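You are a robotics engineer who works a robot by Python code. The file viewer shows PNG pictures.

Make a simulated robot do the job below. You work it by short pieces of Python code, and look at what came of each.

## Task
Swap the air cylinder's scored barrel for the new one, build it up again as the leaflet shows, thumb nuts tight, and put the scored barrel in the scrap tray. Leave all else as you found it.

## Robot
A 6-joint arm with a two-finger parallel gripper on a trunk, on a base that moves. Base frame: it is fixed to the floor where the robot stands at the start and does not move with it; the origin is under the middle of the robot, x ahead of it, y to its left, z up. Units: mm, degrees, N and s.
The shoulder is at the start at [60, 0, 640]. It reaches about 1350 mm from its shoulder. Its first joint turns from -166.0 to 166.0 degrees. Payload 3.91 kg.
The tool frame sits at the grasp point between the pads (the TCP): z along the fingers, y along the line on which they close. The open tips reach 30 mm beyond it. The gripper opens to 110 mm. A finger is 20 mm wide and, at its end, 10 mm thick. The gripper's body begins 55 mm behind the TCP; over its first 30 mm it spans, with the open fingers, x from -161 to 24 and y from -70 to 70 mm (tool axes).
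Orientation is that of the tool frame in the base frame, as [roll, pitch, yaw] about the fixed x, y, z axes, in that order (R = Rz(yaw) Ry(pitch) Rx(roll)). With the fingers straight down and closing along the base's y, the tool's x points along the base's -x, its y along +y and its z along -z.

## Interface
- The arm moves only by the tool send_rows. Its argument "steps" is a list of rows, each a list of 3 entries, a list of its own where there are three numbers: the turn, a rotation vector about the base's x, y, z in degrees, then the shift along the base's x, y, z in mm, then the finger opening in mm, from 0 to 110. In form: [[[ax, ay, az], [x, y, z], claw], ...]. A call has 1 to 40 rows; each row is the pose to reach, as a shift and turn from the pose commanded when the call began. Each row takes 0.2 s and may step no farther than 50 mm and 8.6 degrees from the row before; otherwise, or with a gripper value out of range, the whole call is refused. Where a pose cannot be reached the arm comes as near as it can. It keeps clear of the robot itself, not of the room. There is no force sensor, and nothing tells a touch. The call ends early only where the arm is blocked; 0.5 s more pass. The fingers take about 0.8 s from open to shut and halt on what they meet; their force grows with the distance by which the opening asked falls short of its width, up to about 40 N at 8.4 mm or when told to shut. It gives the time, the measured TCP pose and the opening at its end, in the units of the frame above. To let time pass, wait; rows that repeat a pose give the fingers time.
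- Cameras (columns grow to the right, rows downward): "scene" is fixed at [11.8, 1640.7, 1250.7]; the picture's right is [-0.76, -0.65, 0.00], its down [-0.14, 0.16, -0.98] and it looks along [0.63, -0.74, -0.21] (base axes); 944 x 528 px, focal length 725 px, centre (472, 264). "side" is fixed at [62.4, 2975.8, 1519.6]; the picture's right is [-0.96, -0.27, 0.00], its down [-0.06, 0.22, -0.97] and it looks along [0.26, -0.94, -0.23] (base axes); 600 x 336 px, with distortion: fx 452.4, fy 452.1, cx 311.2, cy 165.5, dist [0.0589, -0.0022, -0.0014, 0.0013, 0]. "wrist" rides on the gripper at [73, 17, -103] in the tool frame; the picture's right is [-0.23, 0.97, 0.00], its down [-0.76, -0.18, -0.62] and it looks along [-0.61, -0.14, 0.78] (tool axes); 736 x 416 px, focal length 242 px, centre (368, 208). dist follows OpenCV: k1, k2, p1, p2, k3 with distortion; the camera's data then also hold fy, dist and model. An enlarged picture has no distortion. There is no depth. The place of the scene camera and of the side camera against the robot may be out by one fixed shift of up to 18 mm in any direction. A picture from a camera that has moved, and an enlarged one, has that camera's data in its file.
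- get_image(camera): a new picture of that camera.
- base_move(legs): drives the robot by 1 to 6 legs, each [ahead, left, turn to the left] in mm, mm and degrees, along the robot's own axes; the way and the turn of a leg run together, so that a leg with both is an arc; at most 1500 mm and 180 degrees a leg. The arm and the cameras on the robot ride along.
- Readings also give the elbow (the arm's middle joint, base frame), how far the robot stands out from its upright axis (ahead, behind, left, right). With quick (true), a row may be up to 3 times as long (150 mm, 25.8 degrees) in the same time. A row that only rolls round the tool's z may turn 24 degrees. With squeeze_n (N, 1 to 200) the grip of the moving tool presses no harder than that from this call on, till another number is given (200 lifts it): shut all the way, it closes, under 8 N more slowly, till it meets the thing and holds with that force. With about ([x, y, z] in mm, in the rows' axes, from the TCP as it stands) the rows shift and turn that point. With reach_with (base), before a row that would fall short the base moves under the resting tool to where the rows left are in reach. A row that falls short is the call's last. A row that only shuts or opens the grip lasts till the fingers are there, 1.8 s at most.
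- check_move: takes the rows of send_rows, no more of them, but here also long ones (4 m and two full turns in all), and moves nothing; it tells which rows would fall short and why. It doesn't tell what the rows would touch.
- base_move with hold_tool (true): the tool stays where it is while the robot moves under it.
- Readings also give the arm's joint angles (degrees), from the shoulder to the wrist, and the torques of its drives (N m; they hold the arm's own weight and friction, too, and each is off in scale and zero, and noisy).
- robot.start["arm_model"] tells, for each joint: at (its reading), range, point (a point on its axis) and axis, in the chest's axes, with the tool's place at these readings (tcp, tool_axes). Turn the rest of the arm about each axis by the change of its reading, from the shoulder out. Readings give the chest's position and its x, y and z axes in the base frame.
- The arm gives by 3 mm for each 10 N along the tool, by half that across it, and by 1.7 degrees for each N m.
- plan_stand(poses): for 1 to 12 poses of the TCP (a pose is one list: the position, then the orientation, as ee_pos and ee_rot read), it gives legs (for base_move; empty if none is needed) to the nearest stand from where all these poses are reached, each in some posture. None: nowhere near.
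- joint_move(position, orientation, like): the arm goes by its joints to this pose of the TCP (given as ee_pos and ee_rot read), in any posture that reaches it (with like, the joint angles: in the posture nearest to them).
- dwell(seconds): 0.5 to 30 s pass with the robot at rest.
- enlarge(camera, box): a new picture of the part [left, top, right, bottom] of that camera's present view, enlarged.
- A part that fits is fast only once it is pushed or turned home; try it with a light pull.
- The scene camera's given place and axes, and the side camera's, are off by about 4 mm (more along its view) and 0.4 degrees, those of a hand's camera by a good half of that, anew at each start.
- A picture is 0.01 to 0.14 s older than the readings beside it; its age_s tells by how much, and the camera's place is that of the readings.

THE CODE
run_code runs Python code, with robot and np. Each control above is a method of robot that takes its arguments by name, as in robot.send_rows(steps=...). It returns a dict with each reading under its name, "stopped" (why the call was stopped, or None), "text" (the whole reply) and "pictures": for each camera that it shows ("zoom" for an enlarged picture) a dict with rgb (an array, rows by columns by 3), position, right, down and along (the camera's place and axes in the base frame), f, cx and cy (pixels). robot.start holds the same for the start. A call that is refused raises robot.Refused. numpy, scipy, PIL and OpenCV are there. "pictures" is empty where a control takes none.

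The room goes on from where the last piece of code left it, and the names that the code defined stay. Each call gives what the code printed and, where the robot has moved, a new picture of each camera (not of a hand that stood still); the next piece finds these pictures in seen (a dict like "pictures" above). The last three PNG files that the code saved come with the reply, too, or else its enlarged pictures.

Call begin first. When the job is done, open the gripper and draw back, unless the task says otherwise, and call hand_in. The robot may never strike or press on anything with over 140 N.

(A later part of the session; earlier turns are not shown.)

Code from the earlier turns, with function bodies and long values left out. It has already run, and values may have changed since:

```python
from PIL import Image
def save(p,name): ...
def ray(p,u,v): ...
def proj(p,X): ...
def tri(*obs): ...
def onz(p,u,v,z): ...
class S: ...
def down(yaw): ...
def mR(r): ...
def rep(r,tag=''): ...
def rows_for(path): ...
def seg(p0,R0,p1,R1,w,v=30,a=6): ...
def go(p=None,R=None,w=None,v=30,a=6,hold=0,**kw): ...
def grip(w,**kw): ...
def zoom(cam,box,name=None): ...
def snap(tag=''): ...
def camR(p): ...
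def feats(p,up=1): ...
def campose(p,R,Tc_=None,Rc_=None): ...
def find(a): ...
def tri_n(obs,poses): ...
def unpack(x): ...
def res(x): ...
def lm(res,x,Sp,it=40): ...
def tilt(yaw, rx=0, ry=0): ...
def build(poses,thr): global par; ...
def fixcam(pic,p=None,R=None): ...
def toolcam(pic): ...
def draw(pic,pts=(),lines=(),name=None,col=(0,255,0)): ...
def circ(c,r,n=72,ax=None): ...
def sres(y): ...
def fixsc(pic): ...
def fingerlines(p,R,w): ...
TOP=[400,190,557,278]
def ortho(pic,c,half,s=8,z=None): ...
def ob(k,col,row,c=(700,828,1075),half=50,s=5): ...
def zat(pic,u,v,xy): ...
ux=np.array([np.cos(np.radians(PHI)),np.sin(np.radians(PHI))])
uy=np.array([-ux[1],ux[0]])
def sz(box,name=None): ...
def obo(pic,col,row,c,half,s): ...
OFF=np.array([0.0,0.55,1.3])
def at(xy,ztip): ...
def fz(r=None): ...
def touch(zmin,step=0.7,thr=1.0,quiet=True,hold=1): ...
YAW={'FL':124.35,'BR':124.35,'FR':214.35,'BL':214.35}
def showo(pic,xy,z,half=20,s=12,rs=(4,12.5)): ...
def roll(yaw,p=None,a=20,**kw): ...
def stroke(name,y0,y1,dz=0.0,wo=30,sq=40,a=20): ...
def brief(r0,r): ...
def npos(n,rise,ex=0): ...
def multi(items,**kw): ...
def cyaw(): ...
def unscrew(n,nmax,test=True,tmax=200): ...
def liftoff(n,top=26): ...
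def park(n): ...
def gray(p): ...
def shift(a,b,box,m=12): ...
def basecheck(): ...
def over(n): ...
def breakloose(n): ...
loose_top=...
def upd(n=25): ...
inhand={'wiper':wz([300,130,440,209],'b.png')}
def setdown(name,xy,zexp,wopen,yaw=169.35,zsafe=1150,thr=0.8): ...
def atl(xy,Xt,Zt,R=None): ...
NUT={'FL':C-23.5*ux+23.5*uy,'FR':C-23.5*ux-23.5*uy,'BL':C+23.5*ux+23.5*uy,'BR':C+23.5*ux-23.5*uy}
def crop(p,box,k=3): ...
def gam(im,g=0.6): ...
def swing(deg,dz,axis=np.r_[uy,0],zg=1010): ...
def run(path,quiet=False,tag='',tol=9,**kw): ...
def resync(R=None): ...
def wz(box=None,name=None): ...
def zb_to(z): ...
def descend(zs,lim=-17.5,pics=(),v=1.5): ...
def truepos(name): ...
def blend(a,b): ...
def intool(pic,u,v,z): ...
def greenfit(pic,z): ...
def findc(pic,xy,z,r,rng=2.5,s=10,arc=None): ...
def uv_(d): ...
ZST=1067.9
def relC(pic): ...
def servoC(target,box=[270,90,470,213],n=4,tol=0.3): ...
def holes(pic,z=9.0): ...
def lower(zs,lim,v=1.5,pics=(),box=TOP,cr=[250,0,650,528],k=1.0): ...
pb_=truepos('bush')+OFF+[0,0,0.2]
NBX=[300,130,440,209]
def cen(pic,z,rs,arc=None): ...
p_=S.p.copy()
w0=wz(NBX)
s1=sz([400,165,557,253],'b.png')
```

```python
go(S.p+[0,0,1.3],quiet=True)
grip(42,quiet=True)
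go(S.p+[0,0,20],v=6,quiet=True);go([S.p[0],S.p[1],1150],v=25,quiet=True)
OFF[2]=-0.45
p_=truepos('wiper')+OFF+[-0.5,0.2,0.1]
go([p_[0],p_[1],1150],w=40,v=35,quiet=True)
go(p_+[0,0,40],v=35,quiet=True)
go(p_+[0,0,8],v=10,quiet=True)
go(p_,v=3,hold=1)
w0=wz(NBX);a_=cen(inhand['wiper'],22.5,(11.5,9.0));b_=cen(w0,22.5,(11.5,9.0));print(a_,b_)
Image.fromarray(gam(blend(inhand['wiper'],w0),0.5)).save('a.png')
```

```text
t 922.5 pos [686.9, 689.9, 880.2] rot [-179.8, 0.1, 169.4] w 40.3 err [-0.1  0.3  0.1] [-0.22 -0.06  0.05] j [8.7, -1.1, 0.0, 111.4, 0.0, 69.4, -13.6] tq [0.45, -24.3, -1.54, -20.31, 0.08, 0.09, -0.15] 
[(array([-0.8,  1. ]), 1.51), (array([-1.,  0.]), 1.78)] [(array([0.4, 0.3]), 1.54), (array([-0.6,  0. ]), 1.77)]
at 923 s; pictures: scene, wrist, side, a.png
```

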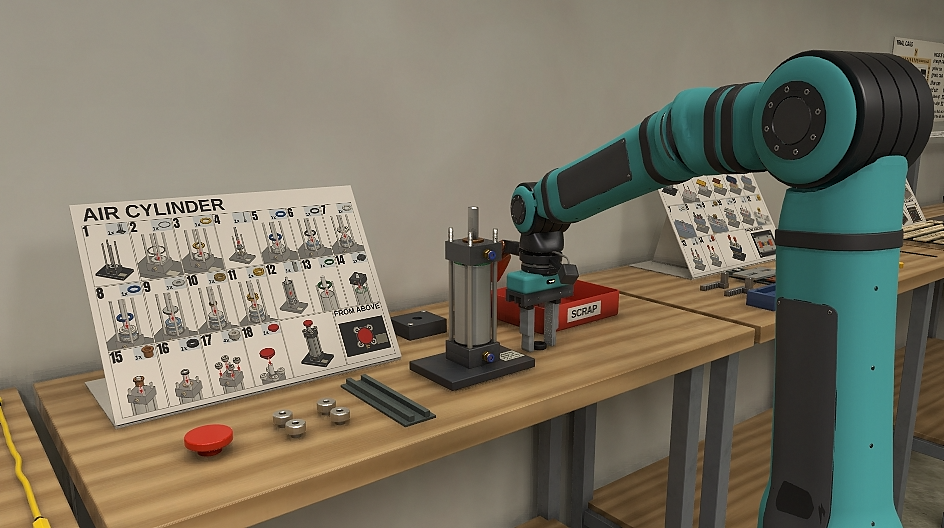

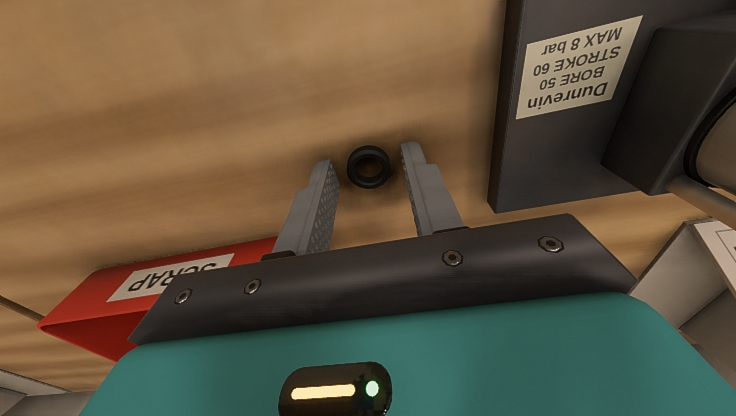

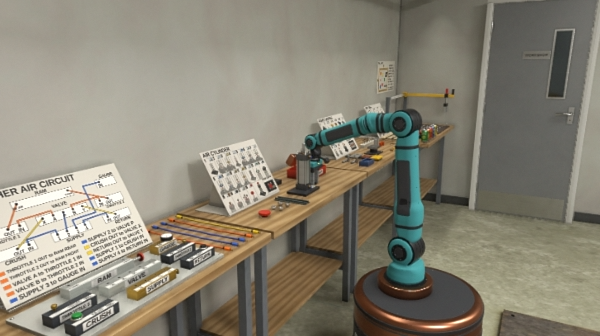

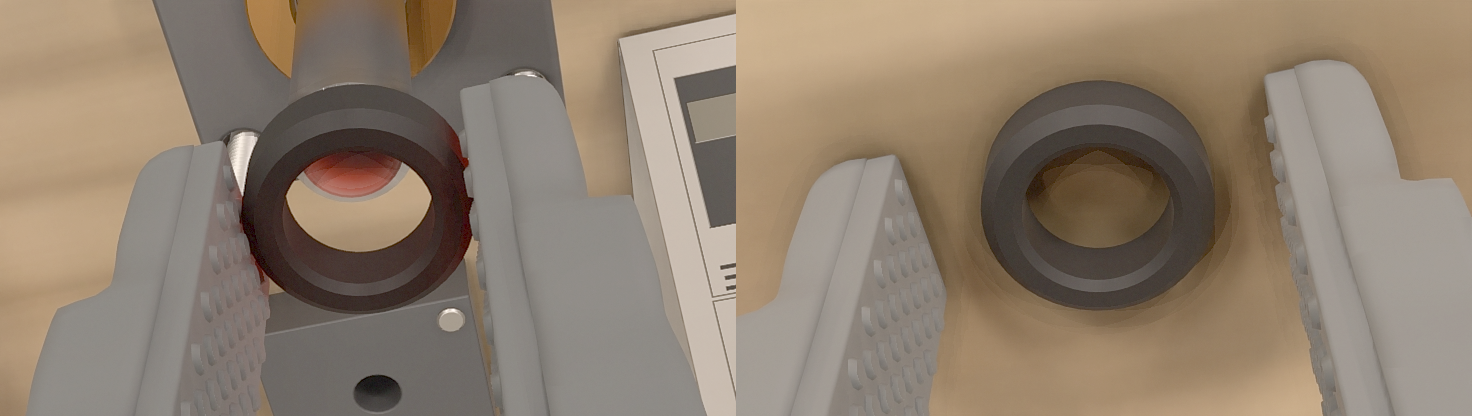

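```python
grip(33,quiet=True)
r=grip(0,squeeze_n=15)
p_=S.p.copy()
go(p_+[0,0,5],v=2,quiet=True);go(p_+[0,0,50],v=15,quiet=True)
go([p_[0],p_[1],1155],v=30,quiet=True)
go([703.7,839.6,1155],v=25,quiet=True)
go([703.7,839.6,1140.4],v=5,hold=1)
w0=wz(NBX);s1=sz(TOP,'b.png')
Image.fromarray(gam(blend(inhand['wiper'],w0),0.6)).save('a.png')
print('bush',shift(inhand['wiper'],w0,[240,15,460,70],14),'wiper',shift(inhand['wiper'],w0,[280,215,440,300],14))
```

```text
t 924.6 pos [686.7, 689.9, 880.2] rot [179.9, -0.3, 169.4] w 25.5 err [-0.3  0.3  0.1] [0.15 0.28 0.05] j [8.7, -1.0, 0.0, 111.3, 0.0, 69.7, -13.6] tq [1.23, -24.92, -1.64, -19.61, -0.2, 0.09, -0.11] 
 t 931.7 pos [704.3, 839.4, 1140.1] rot [179.8, 0.1, 169.4] w 25.5 err [ 0.6 -0.2 -0.3] [ 0.18 -0.14  0.05] j [-6.7, -4.5, 0.0, 87.4, 0.2, 96.8, 1.7] tq [0.72, -21.54, -1.76, -20.08, -0.1, -0.12, -0.09] 
bush (6.09, -2.3, 0.96) wiper (1.2, 6.11, 1.0)
at 932 s; pictures: scene, wrist, side, b.png, a.png
```

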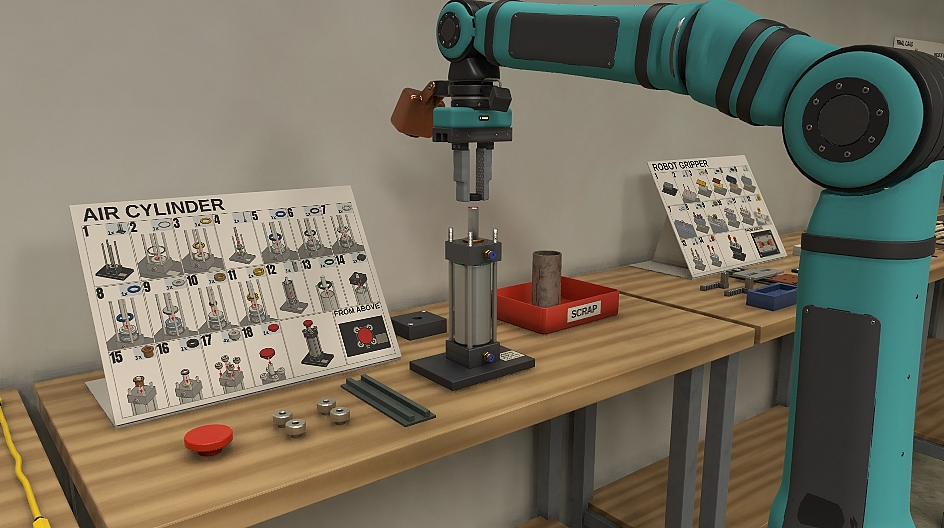

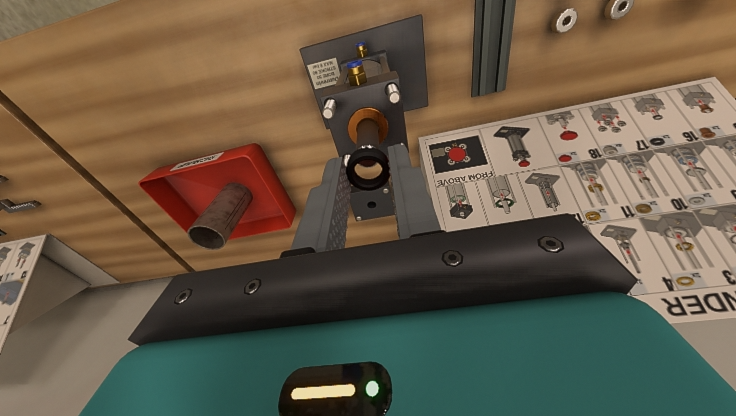

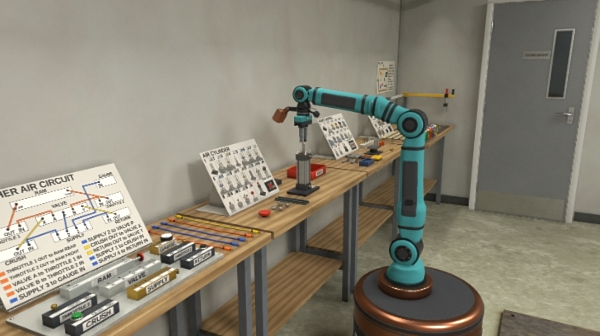

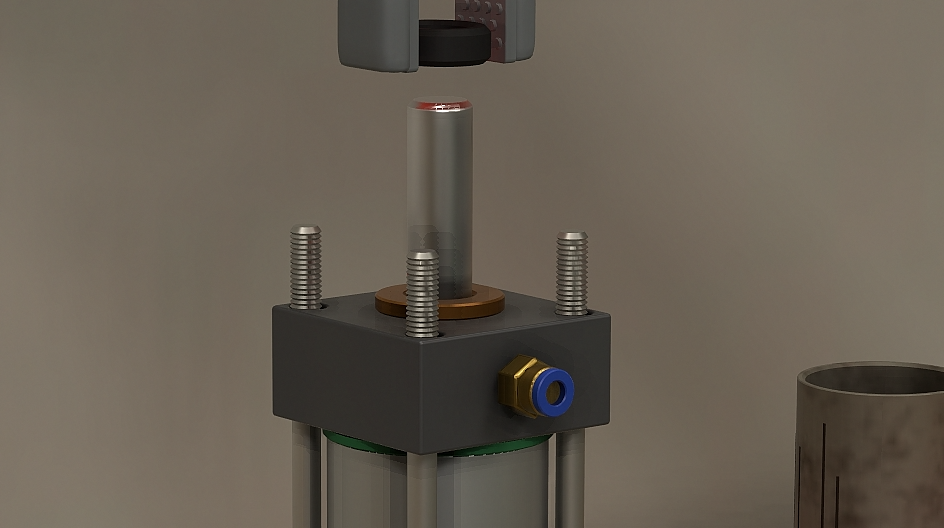

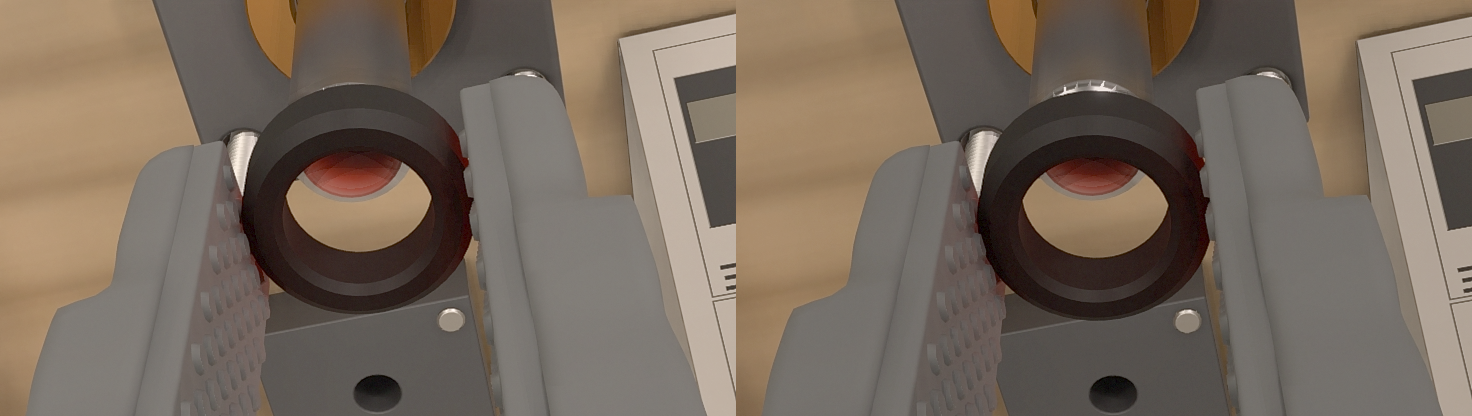

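```python
go(S.p+[*(-0.9*ux+0.1*uy),0],quiet=True,hold=1)
ok=lower([1135,1133,1131.5,1130,1128.5,1127,1124,1115,1100,1090,1086.5,1085,1084.2,1083.5,1082.8,1082.1],-19.6,pics=(1133,1127,1090,1082.1))
```

```text
(1135, [703.5, 838.7, 1134.9], -20.46, 25.5, [-0.17, -0.11, -0.08])
(1133, [702.8, 839.2, 1133.7], -20.38, 25.5, [-0.13, -0.11, -0.07])
(1131.5, [703.3, 839.7, 1130.8], -20.56, 25.5, [-0.08, -0.1, -0.11])
(1130, [703.6, 838.5, 1130.3], -20.43, 25.5, [-0.05, -0.12, -0.12])
(1128.5, [703.1, 839.3, 1129.7], -20.38, 25.5, [-0.09, -0.12, -0.1])
(1127, [703.2, 839.5, 1127.1], -20.45, 25.5, [-0.11, -0.09, -0.08])
(1124, [702.3, 840.2, 1125.2], -20.19, 25.5, [-0.11, -0.04, -0.14])
(1115, [703.7, 840.8, 1115.7], -20.41, 25.5, [-0.06, -0.07, -0.08])
(1100, [703.6, 839.4, 1100.2], -20.52, 25.5, [0.02, -0.04, -0.11])
(1090, [703.8, 839.4, 1090.3], -20.65, 25.5, [0.0, -0.08, -0.14])
(1086.5, [704.1, 840.8, 1087.3], -20.54, 25.5, [-0.04, -0.05, -0.13])
(1085, [703.3, 839.9, 1085.3], -20.61, 25.5, [0.01, -0.03, -0.09])
(1084.2, [704.0, 839.6, 1084.1], -21.22, 25.5, [-0.02, 0.0, -0.13])
(1083.5, [704.5, 838.1, 1082.8], -19.92, 25.5, [-0.11, 0.03, -0.12])
(1082.8, [704.5, 838.1, 1082.8], -20.29, 25.5, [-0.08, 0.05, -0.08])
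(1082.1, [704.5, 838.2, 1082.8], -19.57, 25.5, [-0.02, -0.1, -0.07])
at 942 s; pictures: scene, wrist, side, a.png
```

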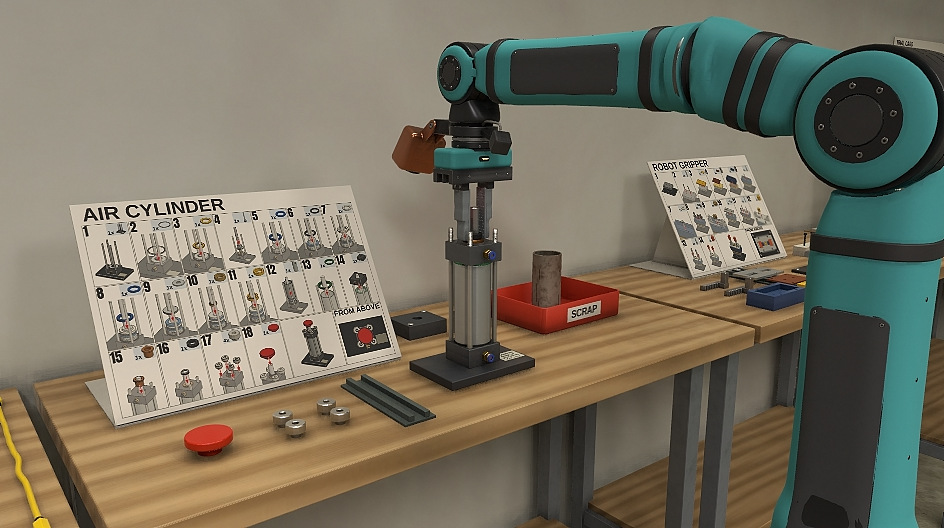

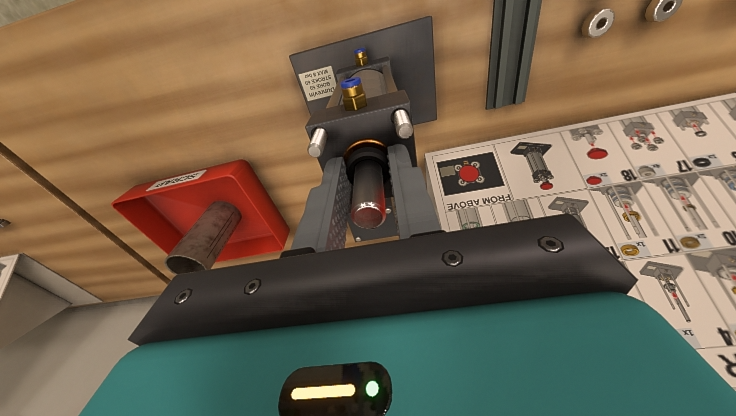

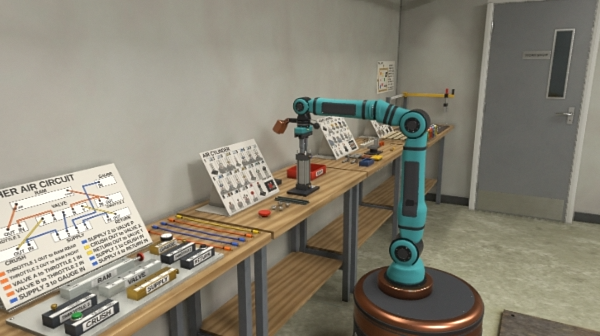

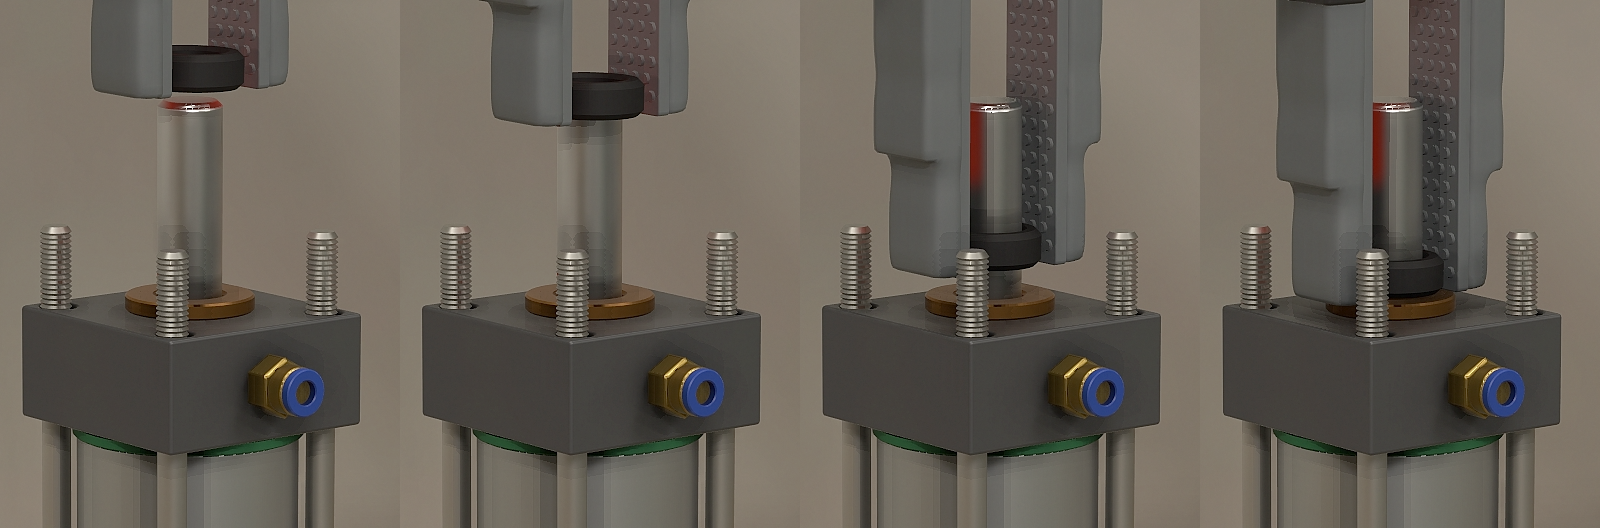

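```python
go(S.p+[0,0,1.0],quiet=True)
grip(38,quiet=True)
go(S.p+[0,0,20],v=6,quiet=True);go([S.p[0],S.p[1],1155],v=25,quiet=True)
s1=sz(TOP);print('wiper',shift(loose_top,s1,[445,245,515,325],10));loose2=s1
def nutcen(pic,z=20.2): 
    return findc(toolcam(pic),[0,0],z,5.25,rng=3.5)
def picknut(n):
    p_=truepos(n);p_[2]=885.6;p_=p_+OFF
    go([S.p[0],S.p[1],max(S.p[2],1150)],v=30,quiet=True)
    go([p_[0],p_[1],1150],169.35,w=36,v=40,a=8,quiet=True)
    go(p_+[0,0,40],v=40,quiet=True)
    go(p_+[0,0,14],v=10,quiet=True)
    go(p_,v=4,hold=1,quiet=True)
    w=wz(NBX);c,q=nutcen(w);print('nut in tool',c,q)
    if np.linalg.norm(c)>0.6:
        d=S.R.apply([*c,0]);go(S.p+[d[0],d[1],0],quiet=True,hold=1)
    r=grip(0,squeeze_n=30)
    go(S.p+[0,0,5],v=2.5,quiet=True);go(S.p+[0,0,45],v=15,quiet=True)
    w=wz(NBX);c,q=nutcen(w);print('held',c,q,S.last['width'])
    im=showo(toolcam(w),c,20.2,half=18,s=12,rs=(5.25,12))
    return c,im
cN,im=picknut('FL')
Image.fromarray(np.hstack([im,s1['rgb'][60:492,220:660]])).save('a.png')
```

```text
wiper (-1.74, 0.11, 0.98)
nut in tool [-0.7  1.5] 2.23
 t 955.1 pos [706.6, 1095.1, 885.0] rot [-179.9, 0.0, 169.4] w 22.4 err [ 0.1 -0.6 -0.1] [-0.1   0.02  0.05] j [-33.4, -1.5, 0.0, 111.2, -0.1, 70.1, 28.3] tq [0.11, -24.25, -1.7, -20.3, -0.23, -0.05, -0.08] 
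held [-0.2 -0.4] 2.21 22.4
at 957 s; pictures: scene, wrist, side, a.png
```

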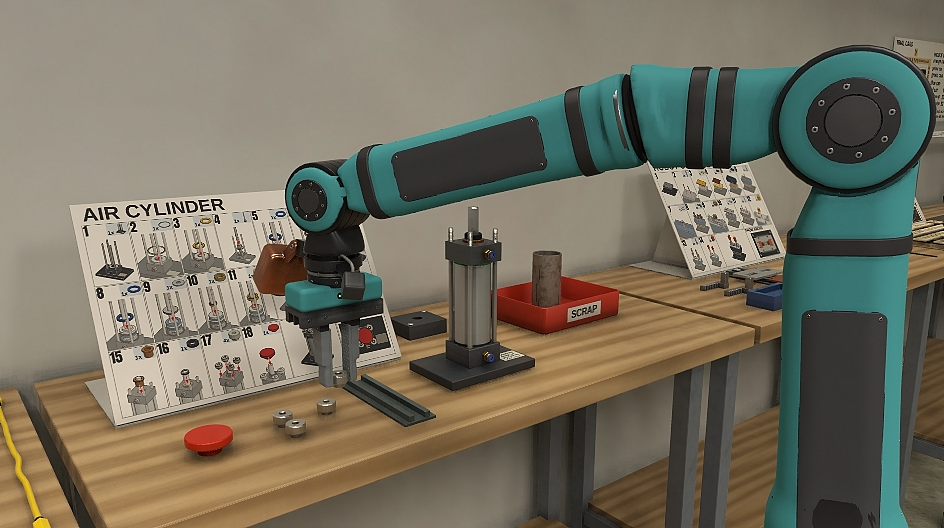

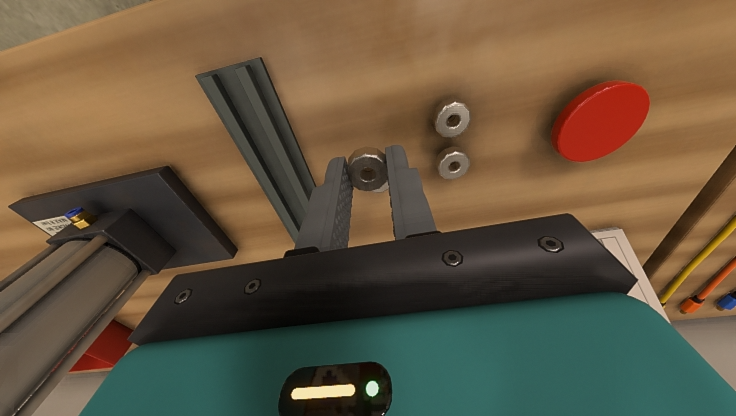

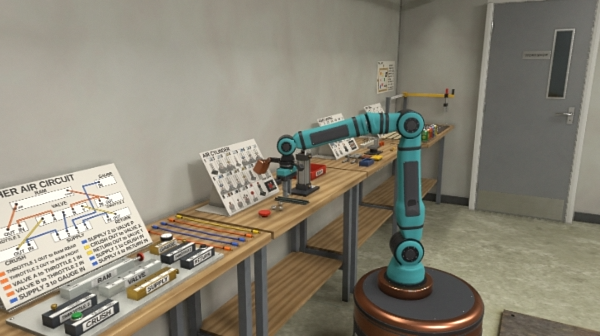

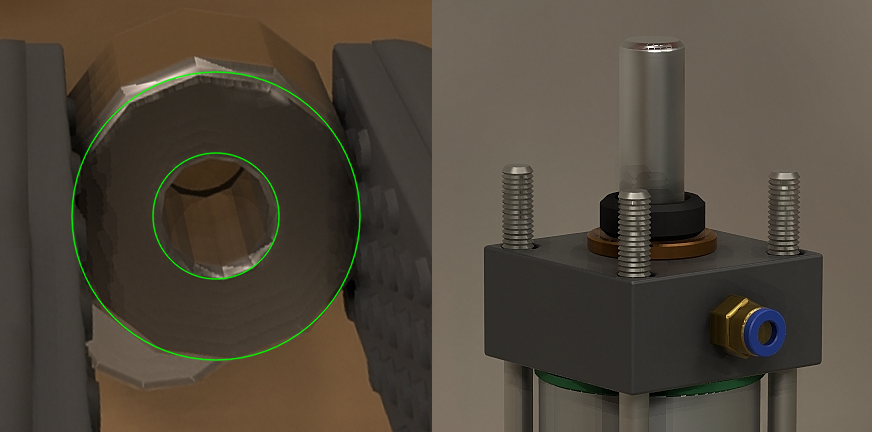

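```python
OFF[:]=[-0.3,0.35,-0.5]
ADJ={'FL':np.array([0.3,0.1]),'BR':np.array([0.1,0.3]),'FR':np.array([0.0,-0.1]),'BL':np.array([-0.1,0.1])}
def npos(n,rise,ex=0): return at(NUT[n]+ADJ[n],1054.4+rise+ex)
def overstud(n,cN):
    go([S.p[0],S.p[1],1155],v=35,quiet=True)
    y=YAW[n]+37.5;d=down(y).apply([*cN,0])*[0.7,0.7,0]
    p_=npos(n,0)-d
    go([p_[0],p_[1],1155],y,v=40,a=8,quiet=True)
    go([p_[0],p_[1],1125],v=10,quiet=True)
    w=wz([300,100,440,209])
    go([p_[0],p_[1],1107.5],v=5,hold=1)
    s=sz(TOP);u=proj(s,[*NUT[n],1068.5]).astype(int)
    a=crop(s,[max(u[0]-100,0),u[1]-130,u[0]+100,u[1]+78],2)
    Image.fromarray(gam(np.hstack([w['rgb'],a]),0.75)).save('a.png');return s
s1=overstud('FL',cN);save(s1,'b.png')
```

```text
t 963.3 pos [686.2, 867.4, 1107.5] rot [-179.9, -0.1, 162.0] w 22.4 err [1.  0.2 0. ] [-0.06  0.13  0.15] j [-9.4, -7.1, 0.0, 93.5, 0.0, 93.6, 11.9] tq [0.55, -19.74, -1.55, -20.73, -0.11, -0.12, -0.08]
at 963 s; pictures: scene, wrist, side, a.png, b.png
```

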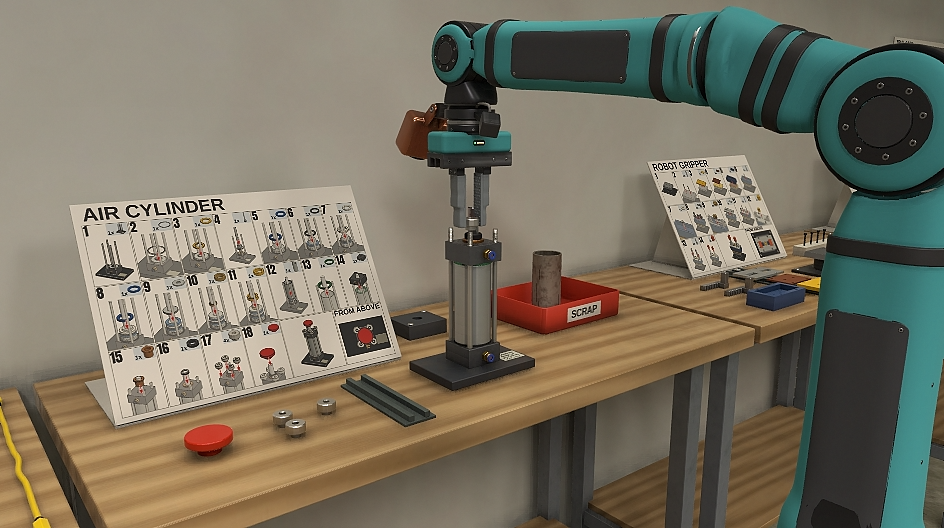

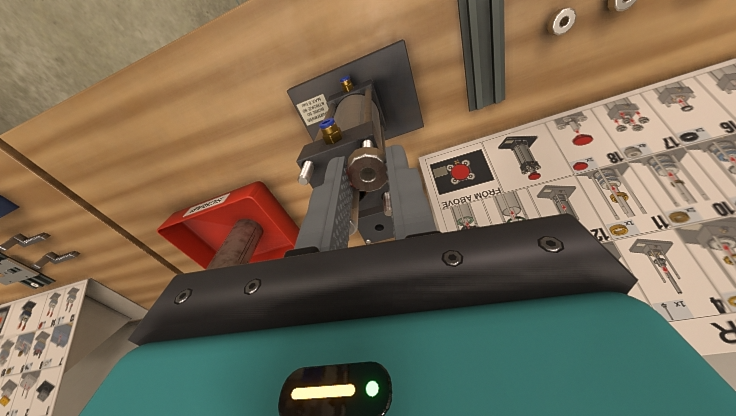

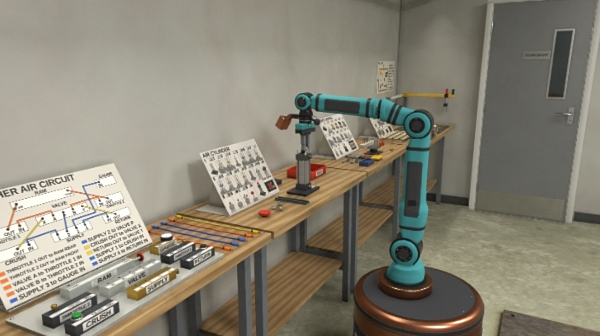

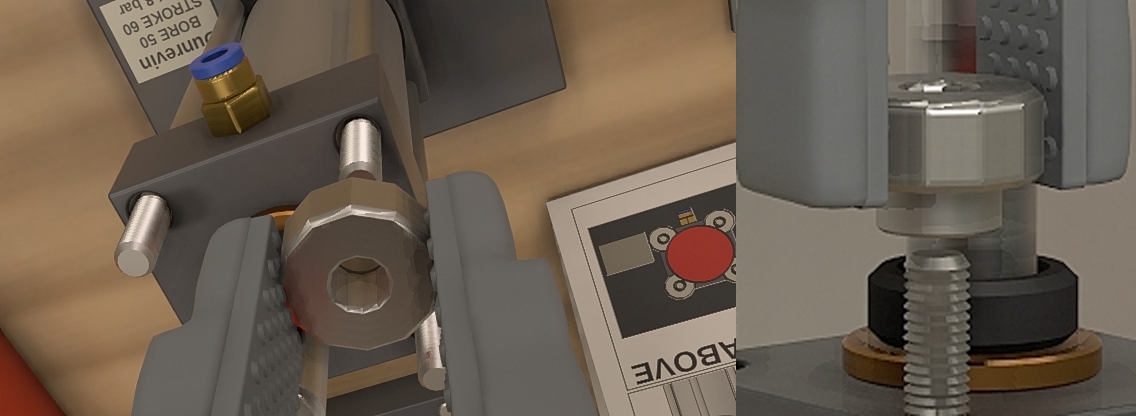

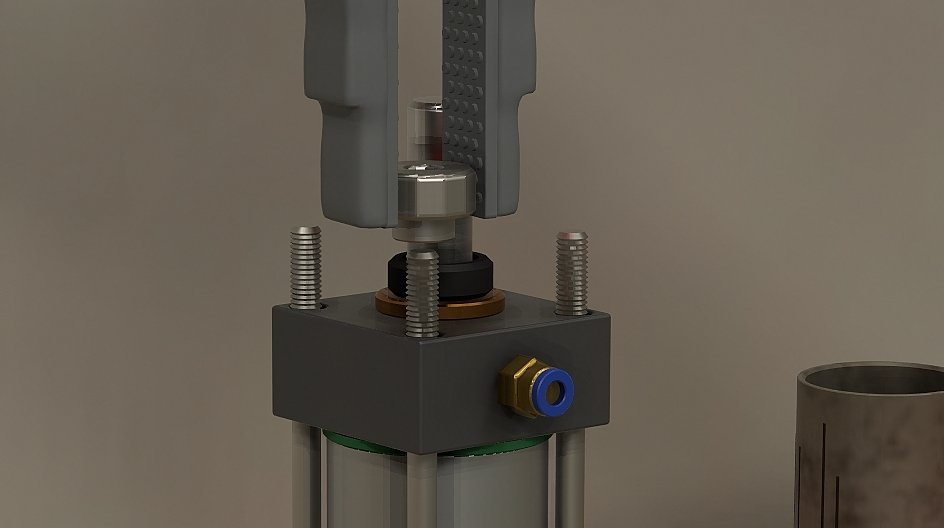

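```python
ok=lower([1104.5,1103,1101.5,1100,1097,1094,1092,1091,1090.2,1089.5,1088.8,1088.1,1087.4,1086.7],-19.5,pics=(1100,1092,1086.7))
```

```text
(1104.5, [684.7, 866.0, 1103.9], -20.84, 22.4, [-0.18, -0.1, -0.06])
(1103, [686.2, 866.4, 1104.6], -20.86, 22.4, [-0.06, -0.03, -0.07])
(1101.5, [686.1, 866.2, 1104.3], -17.8, 22.4, [0.06, 0.39, -0.14])
at 965 s; pictures: scene, wrist, side, a.png
```

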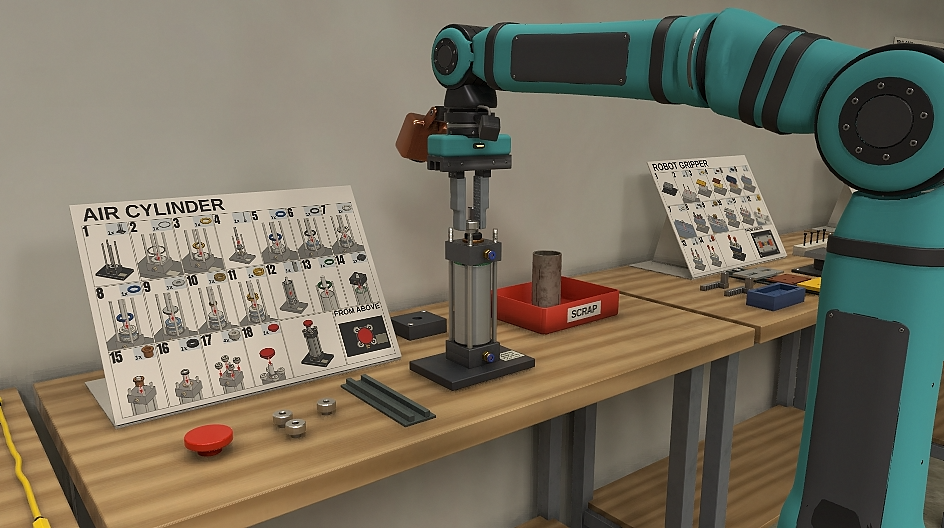

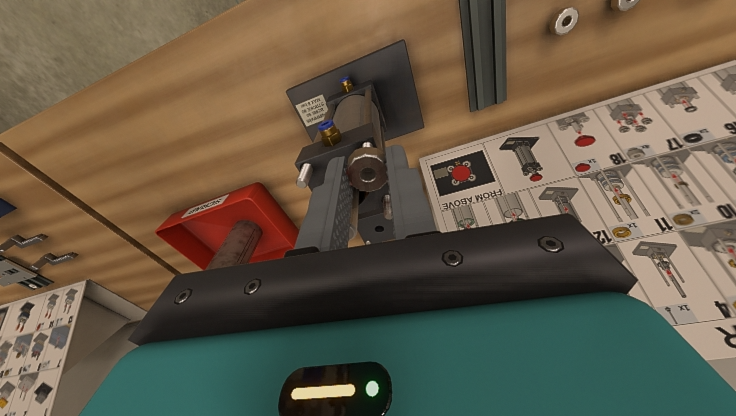

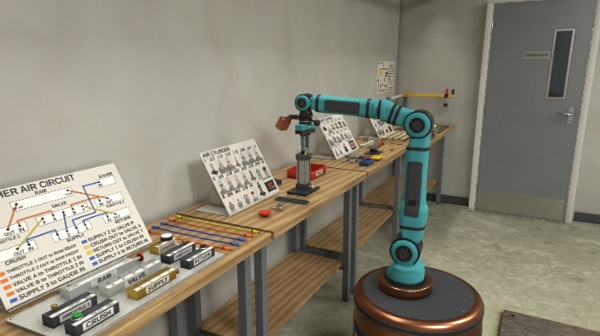

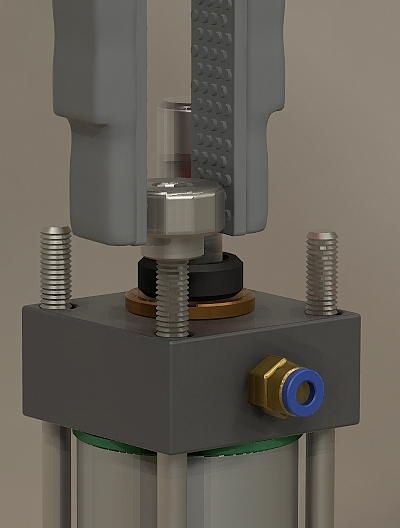

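```python
print(S.p, cyaw(), S.w, OFF, ADJ)
```

```text
[ 685.20200067  867.19789146 1101.5       ] 161.85000000000002 0 [-0.3   0.35 -0.5 ] {'FL': array([0.3, 0.1]), 'BR': array([0.1, 0.3]), 'FR': array([ 0. , -0.1]), 'BL': array([-0.1,  0.1])}
at 965 s; pictures: none, as the robot has not moved
```

```python
r=go(S.p+[0,0,5],v=2.5,hold=1)
w=wz([300,100,440,209],'b.png')
s=sz([430,190,520,240],'a.png')
c,q=nutcen(wz(NBX));print(c,q)
print(np.array(r['ee_pos']), NUT['FL'])
```

```text
t 965.6 pos [685.5, 867.0, 1108.0] rot [-179.9, -0.2, 162.0] w 22.4 err [ 0.3 -0.2  1.5] [-0.03  0.22  0.15] j [-9.3, -7.0, 0.0, 93.5, 0.1, 93.5, 11.8] tq [1.19, -19.11, -1.83, -21.19, -0.08, 0.05, -0.13] 
[-0.2 -0.4] 2.67
[ 685.5  867.  1108. ] [685.24781325 866.43821226]
at 966 s; pictures: scene, wrist, side, b.png, a.png
```

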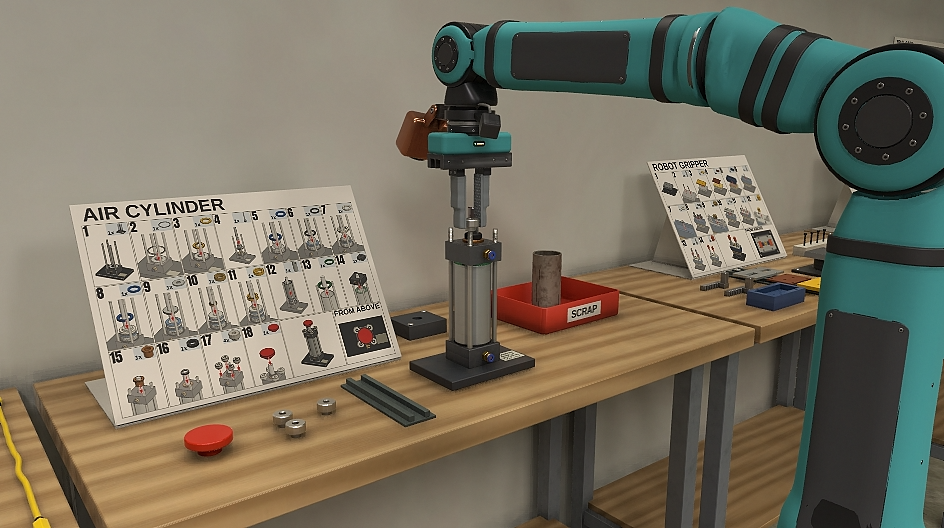

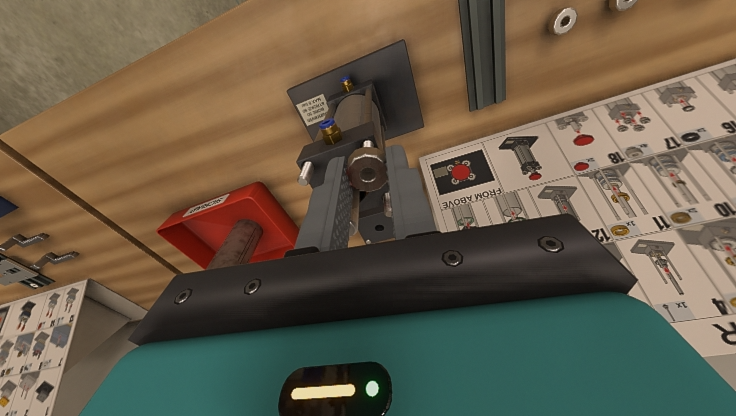

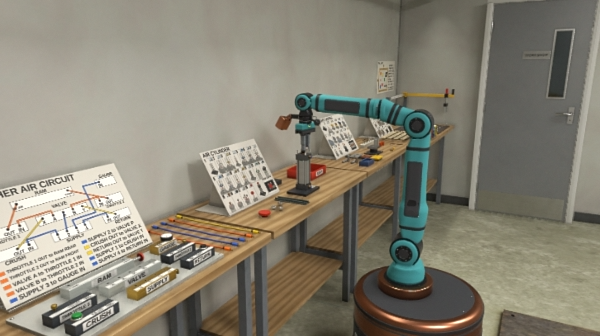

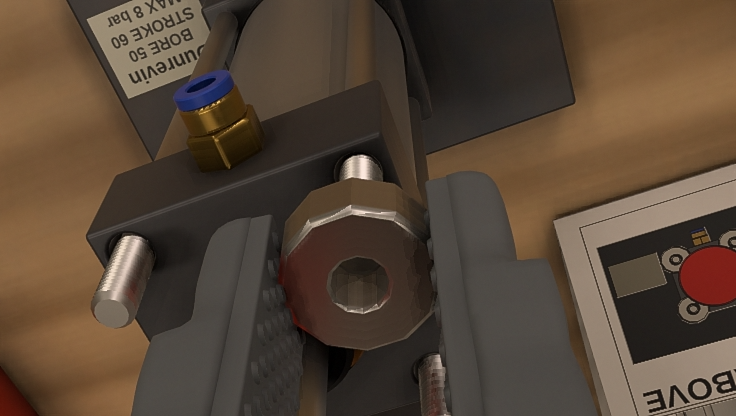

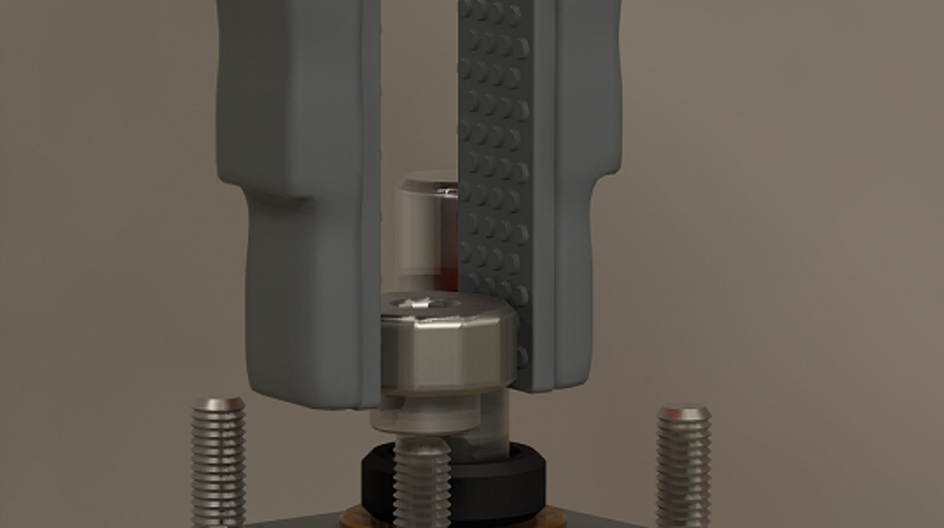

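```python
print('FR top',findc(w,NUT['FR'],ZST,3.0),NUT['FR'],'tp',w['tp'])
print('FL base',findc(w,NUT['FL'],1049.4,5.0),NUT['FL'])
a=showo(w,NUT['FL'],1049.4,half=14,s=14,rs=(4,5.0));b=showo(w,NUT['FR'],1049.4,half=14,s=14,rs=(4,5.0));c=showo(w,NUT['FR'],ZST,half=14,s=14,rs=(3,4))
Image.fromarray(np.hstack([np.array(x) for x in (a,b,c)])).save('a.png')
# where was the tool while unscrewing FL ?
L=[(p,r) for p,R,r in S.log if np.linalg.norm(p[:2]-NUT['FL'])<2 and 20<r['width']<25]
print(len(L));print([(p.round(1).tolist(),r['ee_pos'],r['joint torques'][4:6]) for p,r in L[-8:]])
```

```text
FR top (array([677.46178774, 818.34781325]), 2.51) [676.56178774 820.24781325] tp [ 685.71950272  866.55362826 1107.35094423]
FL base (array([685.94781325, 866.03821226]), 1.65) [685.24781325 866.43821226]
7
[([685.2, 867.2, 1155.0], [685.8, 867.1, 1155.9], [-0.06, -0.05]), ([685.2, 867.2, 1125.0], [684.8, 867.1, 1124.8], [-0.19, -0.11]), ([685.2, 867.2, 1107.5], [686.2, 867.4, 1107.5], [-0.11, -0.12]), ([685.2, 867.2, 1104.5], [684.7, 866.0, 1103.9], [-0.18, -0.1]), ([685.2, 867.2, 1103.0], [686.2, 866.4, 1104.6], [-0.06, -0.03]), ([685.2, 867.2, 1101.5], [686.1, 866.2, 1104.3], [0.06, 0.39]), ([685.2, 867.2, 1106.5], [685.5, 867.0, 1108.0], [-0.08, 0.05])]
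at 966 s; pictures: a.png
```

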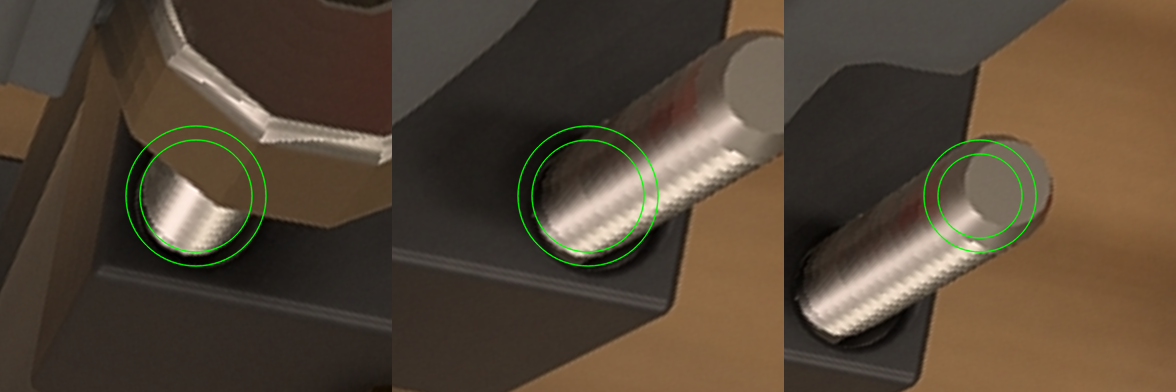

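```python
s=sz(TOP)
Image.fromarray(gam(np.vstack([crop(loose2,[250,130,700,430],2),crop(s,[250,130,700,430],2)]),0.8)).save('a.png')
basecheck()
```

```text
base shift px [(0.92, 0.25, 0.99), (1.91, 0.13, 0.99), (0.85, -0.17, 0.99), (0.68, -0.06, 0.95), (1.22, 0.14, 0.97)]
at 966 s; pictures: a.png
```

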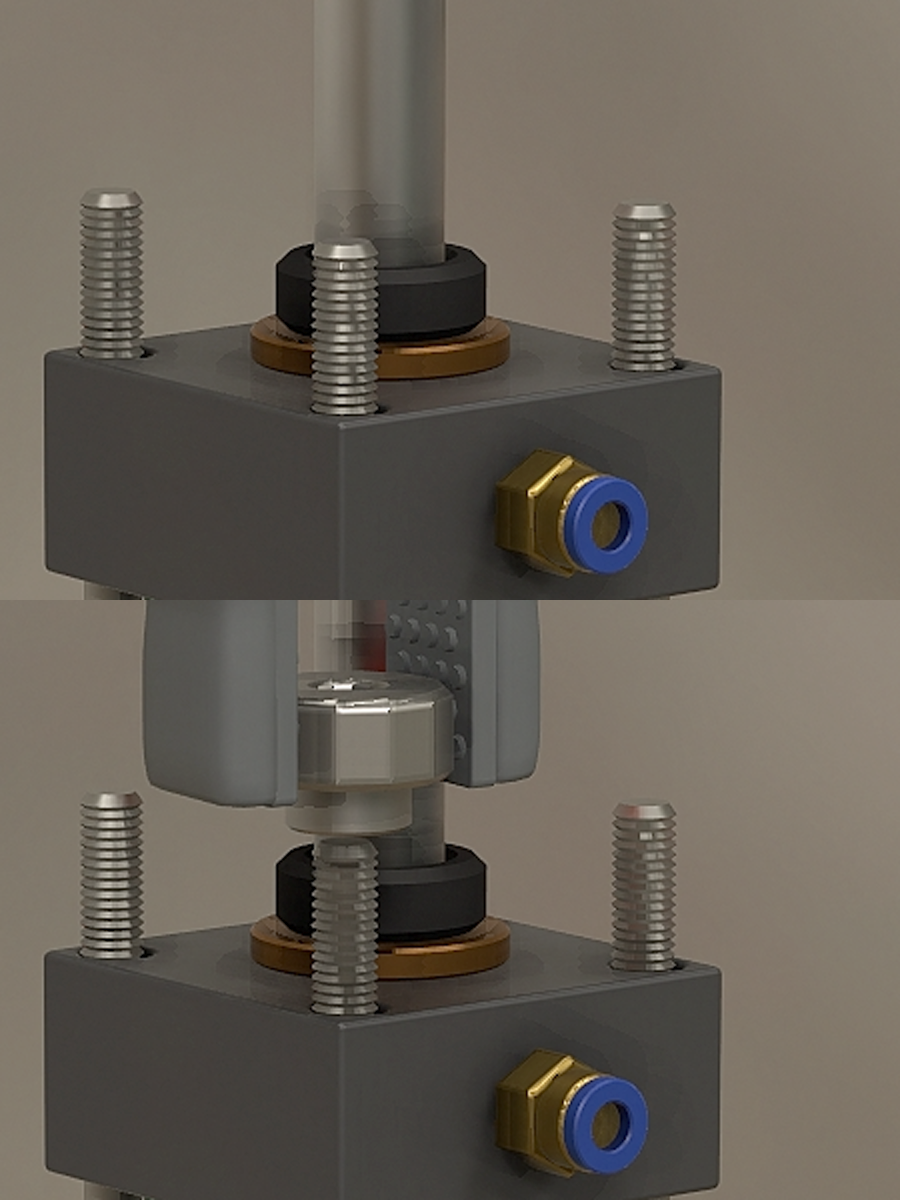

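```python
go(S.p+[0.55,0.2,0],quiet=True,hold=1)
ok=lower([1104.5,1103.5,1102.5,1101.5,1100],-19.0,pics=(1104.5,1100));print(ok)
```

```text
(1104.5, [687.5, 867.2, 1106.0], -20.81, 22.4, [-0.12, -0.09, -0.09])
(1103.5, [687.0, 865.0, 1103.7], -21.1, 22.4, [-0.21, -0.11, -0.1])
(1102.5, [686.9, 865.2, 1103.4], -19.77, 22.4, [-0.05, 0.07, -0.06])
(1101.5, [686.9, 865.1, 1103.2], -18.84, 22.4, [0.03, 0.1, -0.14])
False
at 968 s; pictures: scene, wrist, side, a.png
```

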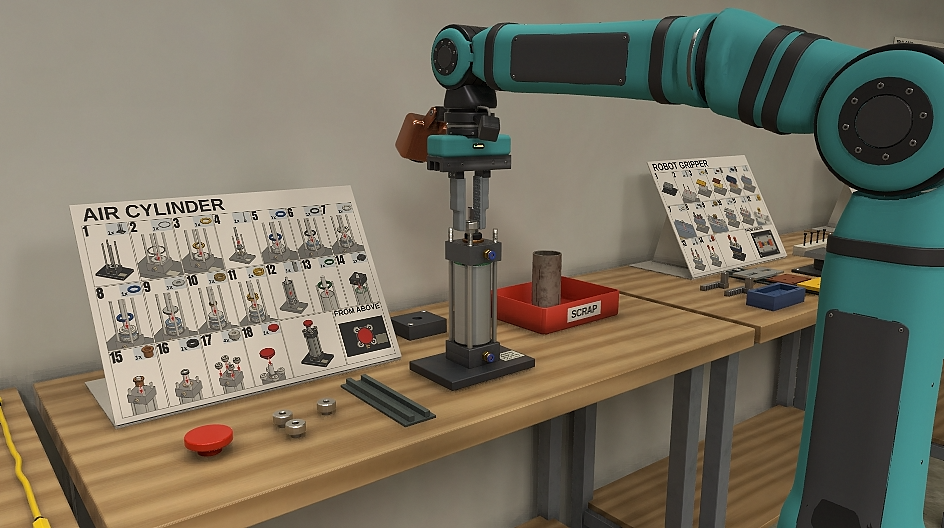

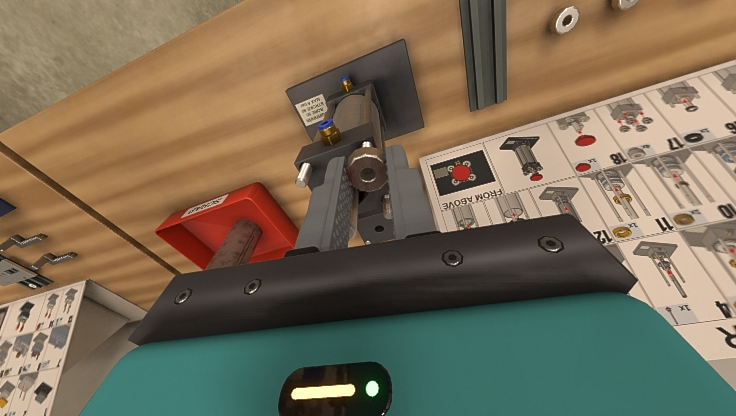

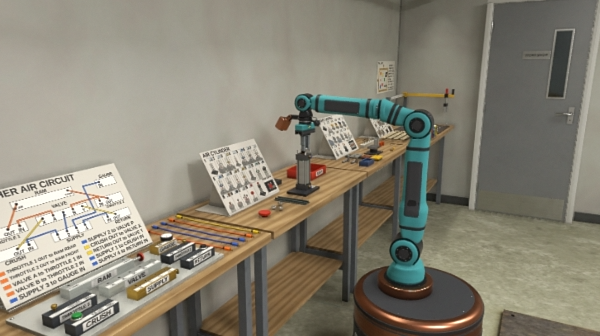

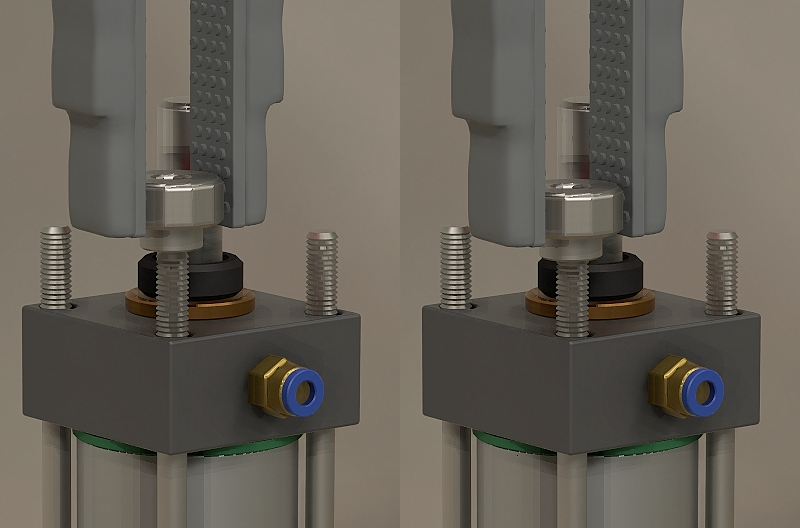

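```python
for d in ([0.3,-0.6,0],[0.3,-0.6,0],[0.2,-0.5,0]):
    r=go(S.p+d,quiet=True,hold=1);print(S.p.round(1),r['ee_pos'],r['joint torques'][3:])
s=sz([430,200,520,250],'a.png')
```

```text
[ 686.1  866.8 1101.5] [687.0, 867.0, 1101.4] [-21.2, -0.14, -0.03, -0.13]
[ 686.4  866.2 1101.5] [687.1, 865.9, 1101.1] [-21.41, -0.25, -0.09, -0.12]
[ 686.6  865.7 1101.5] [687.1, 865.9, 1101.1] [-20.96, -0.28, -0.11, -0.11]
at 970 s; pictures: scene, wrist, side, a.png
```

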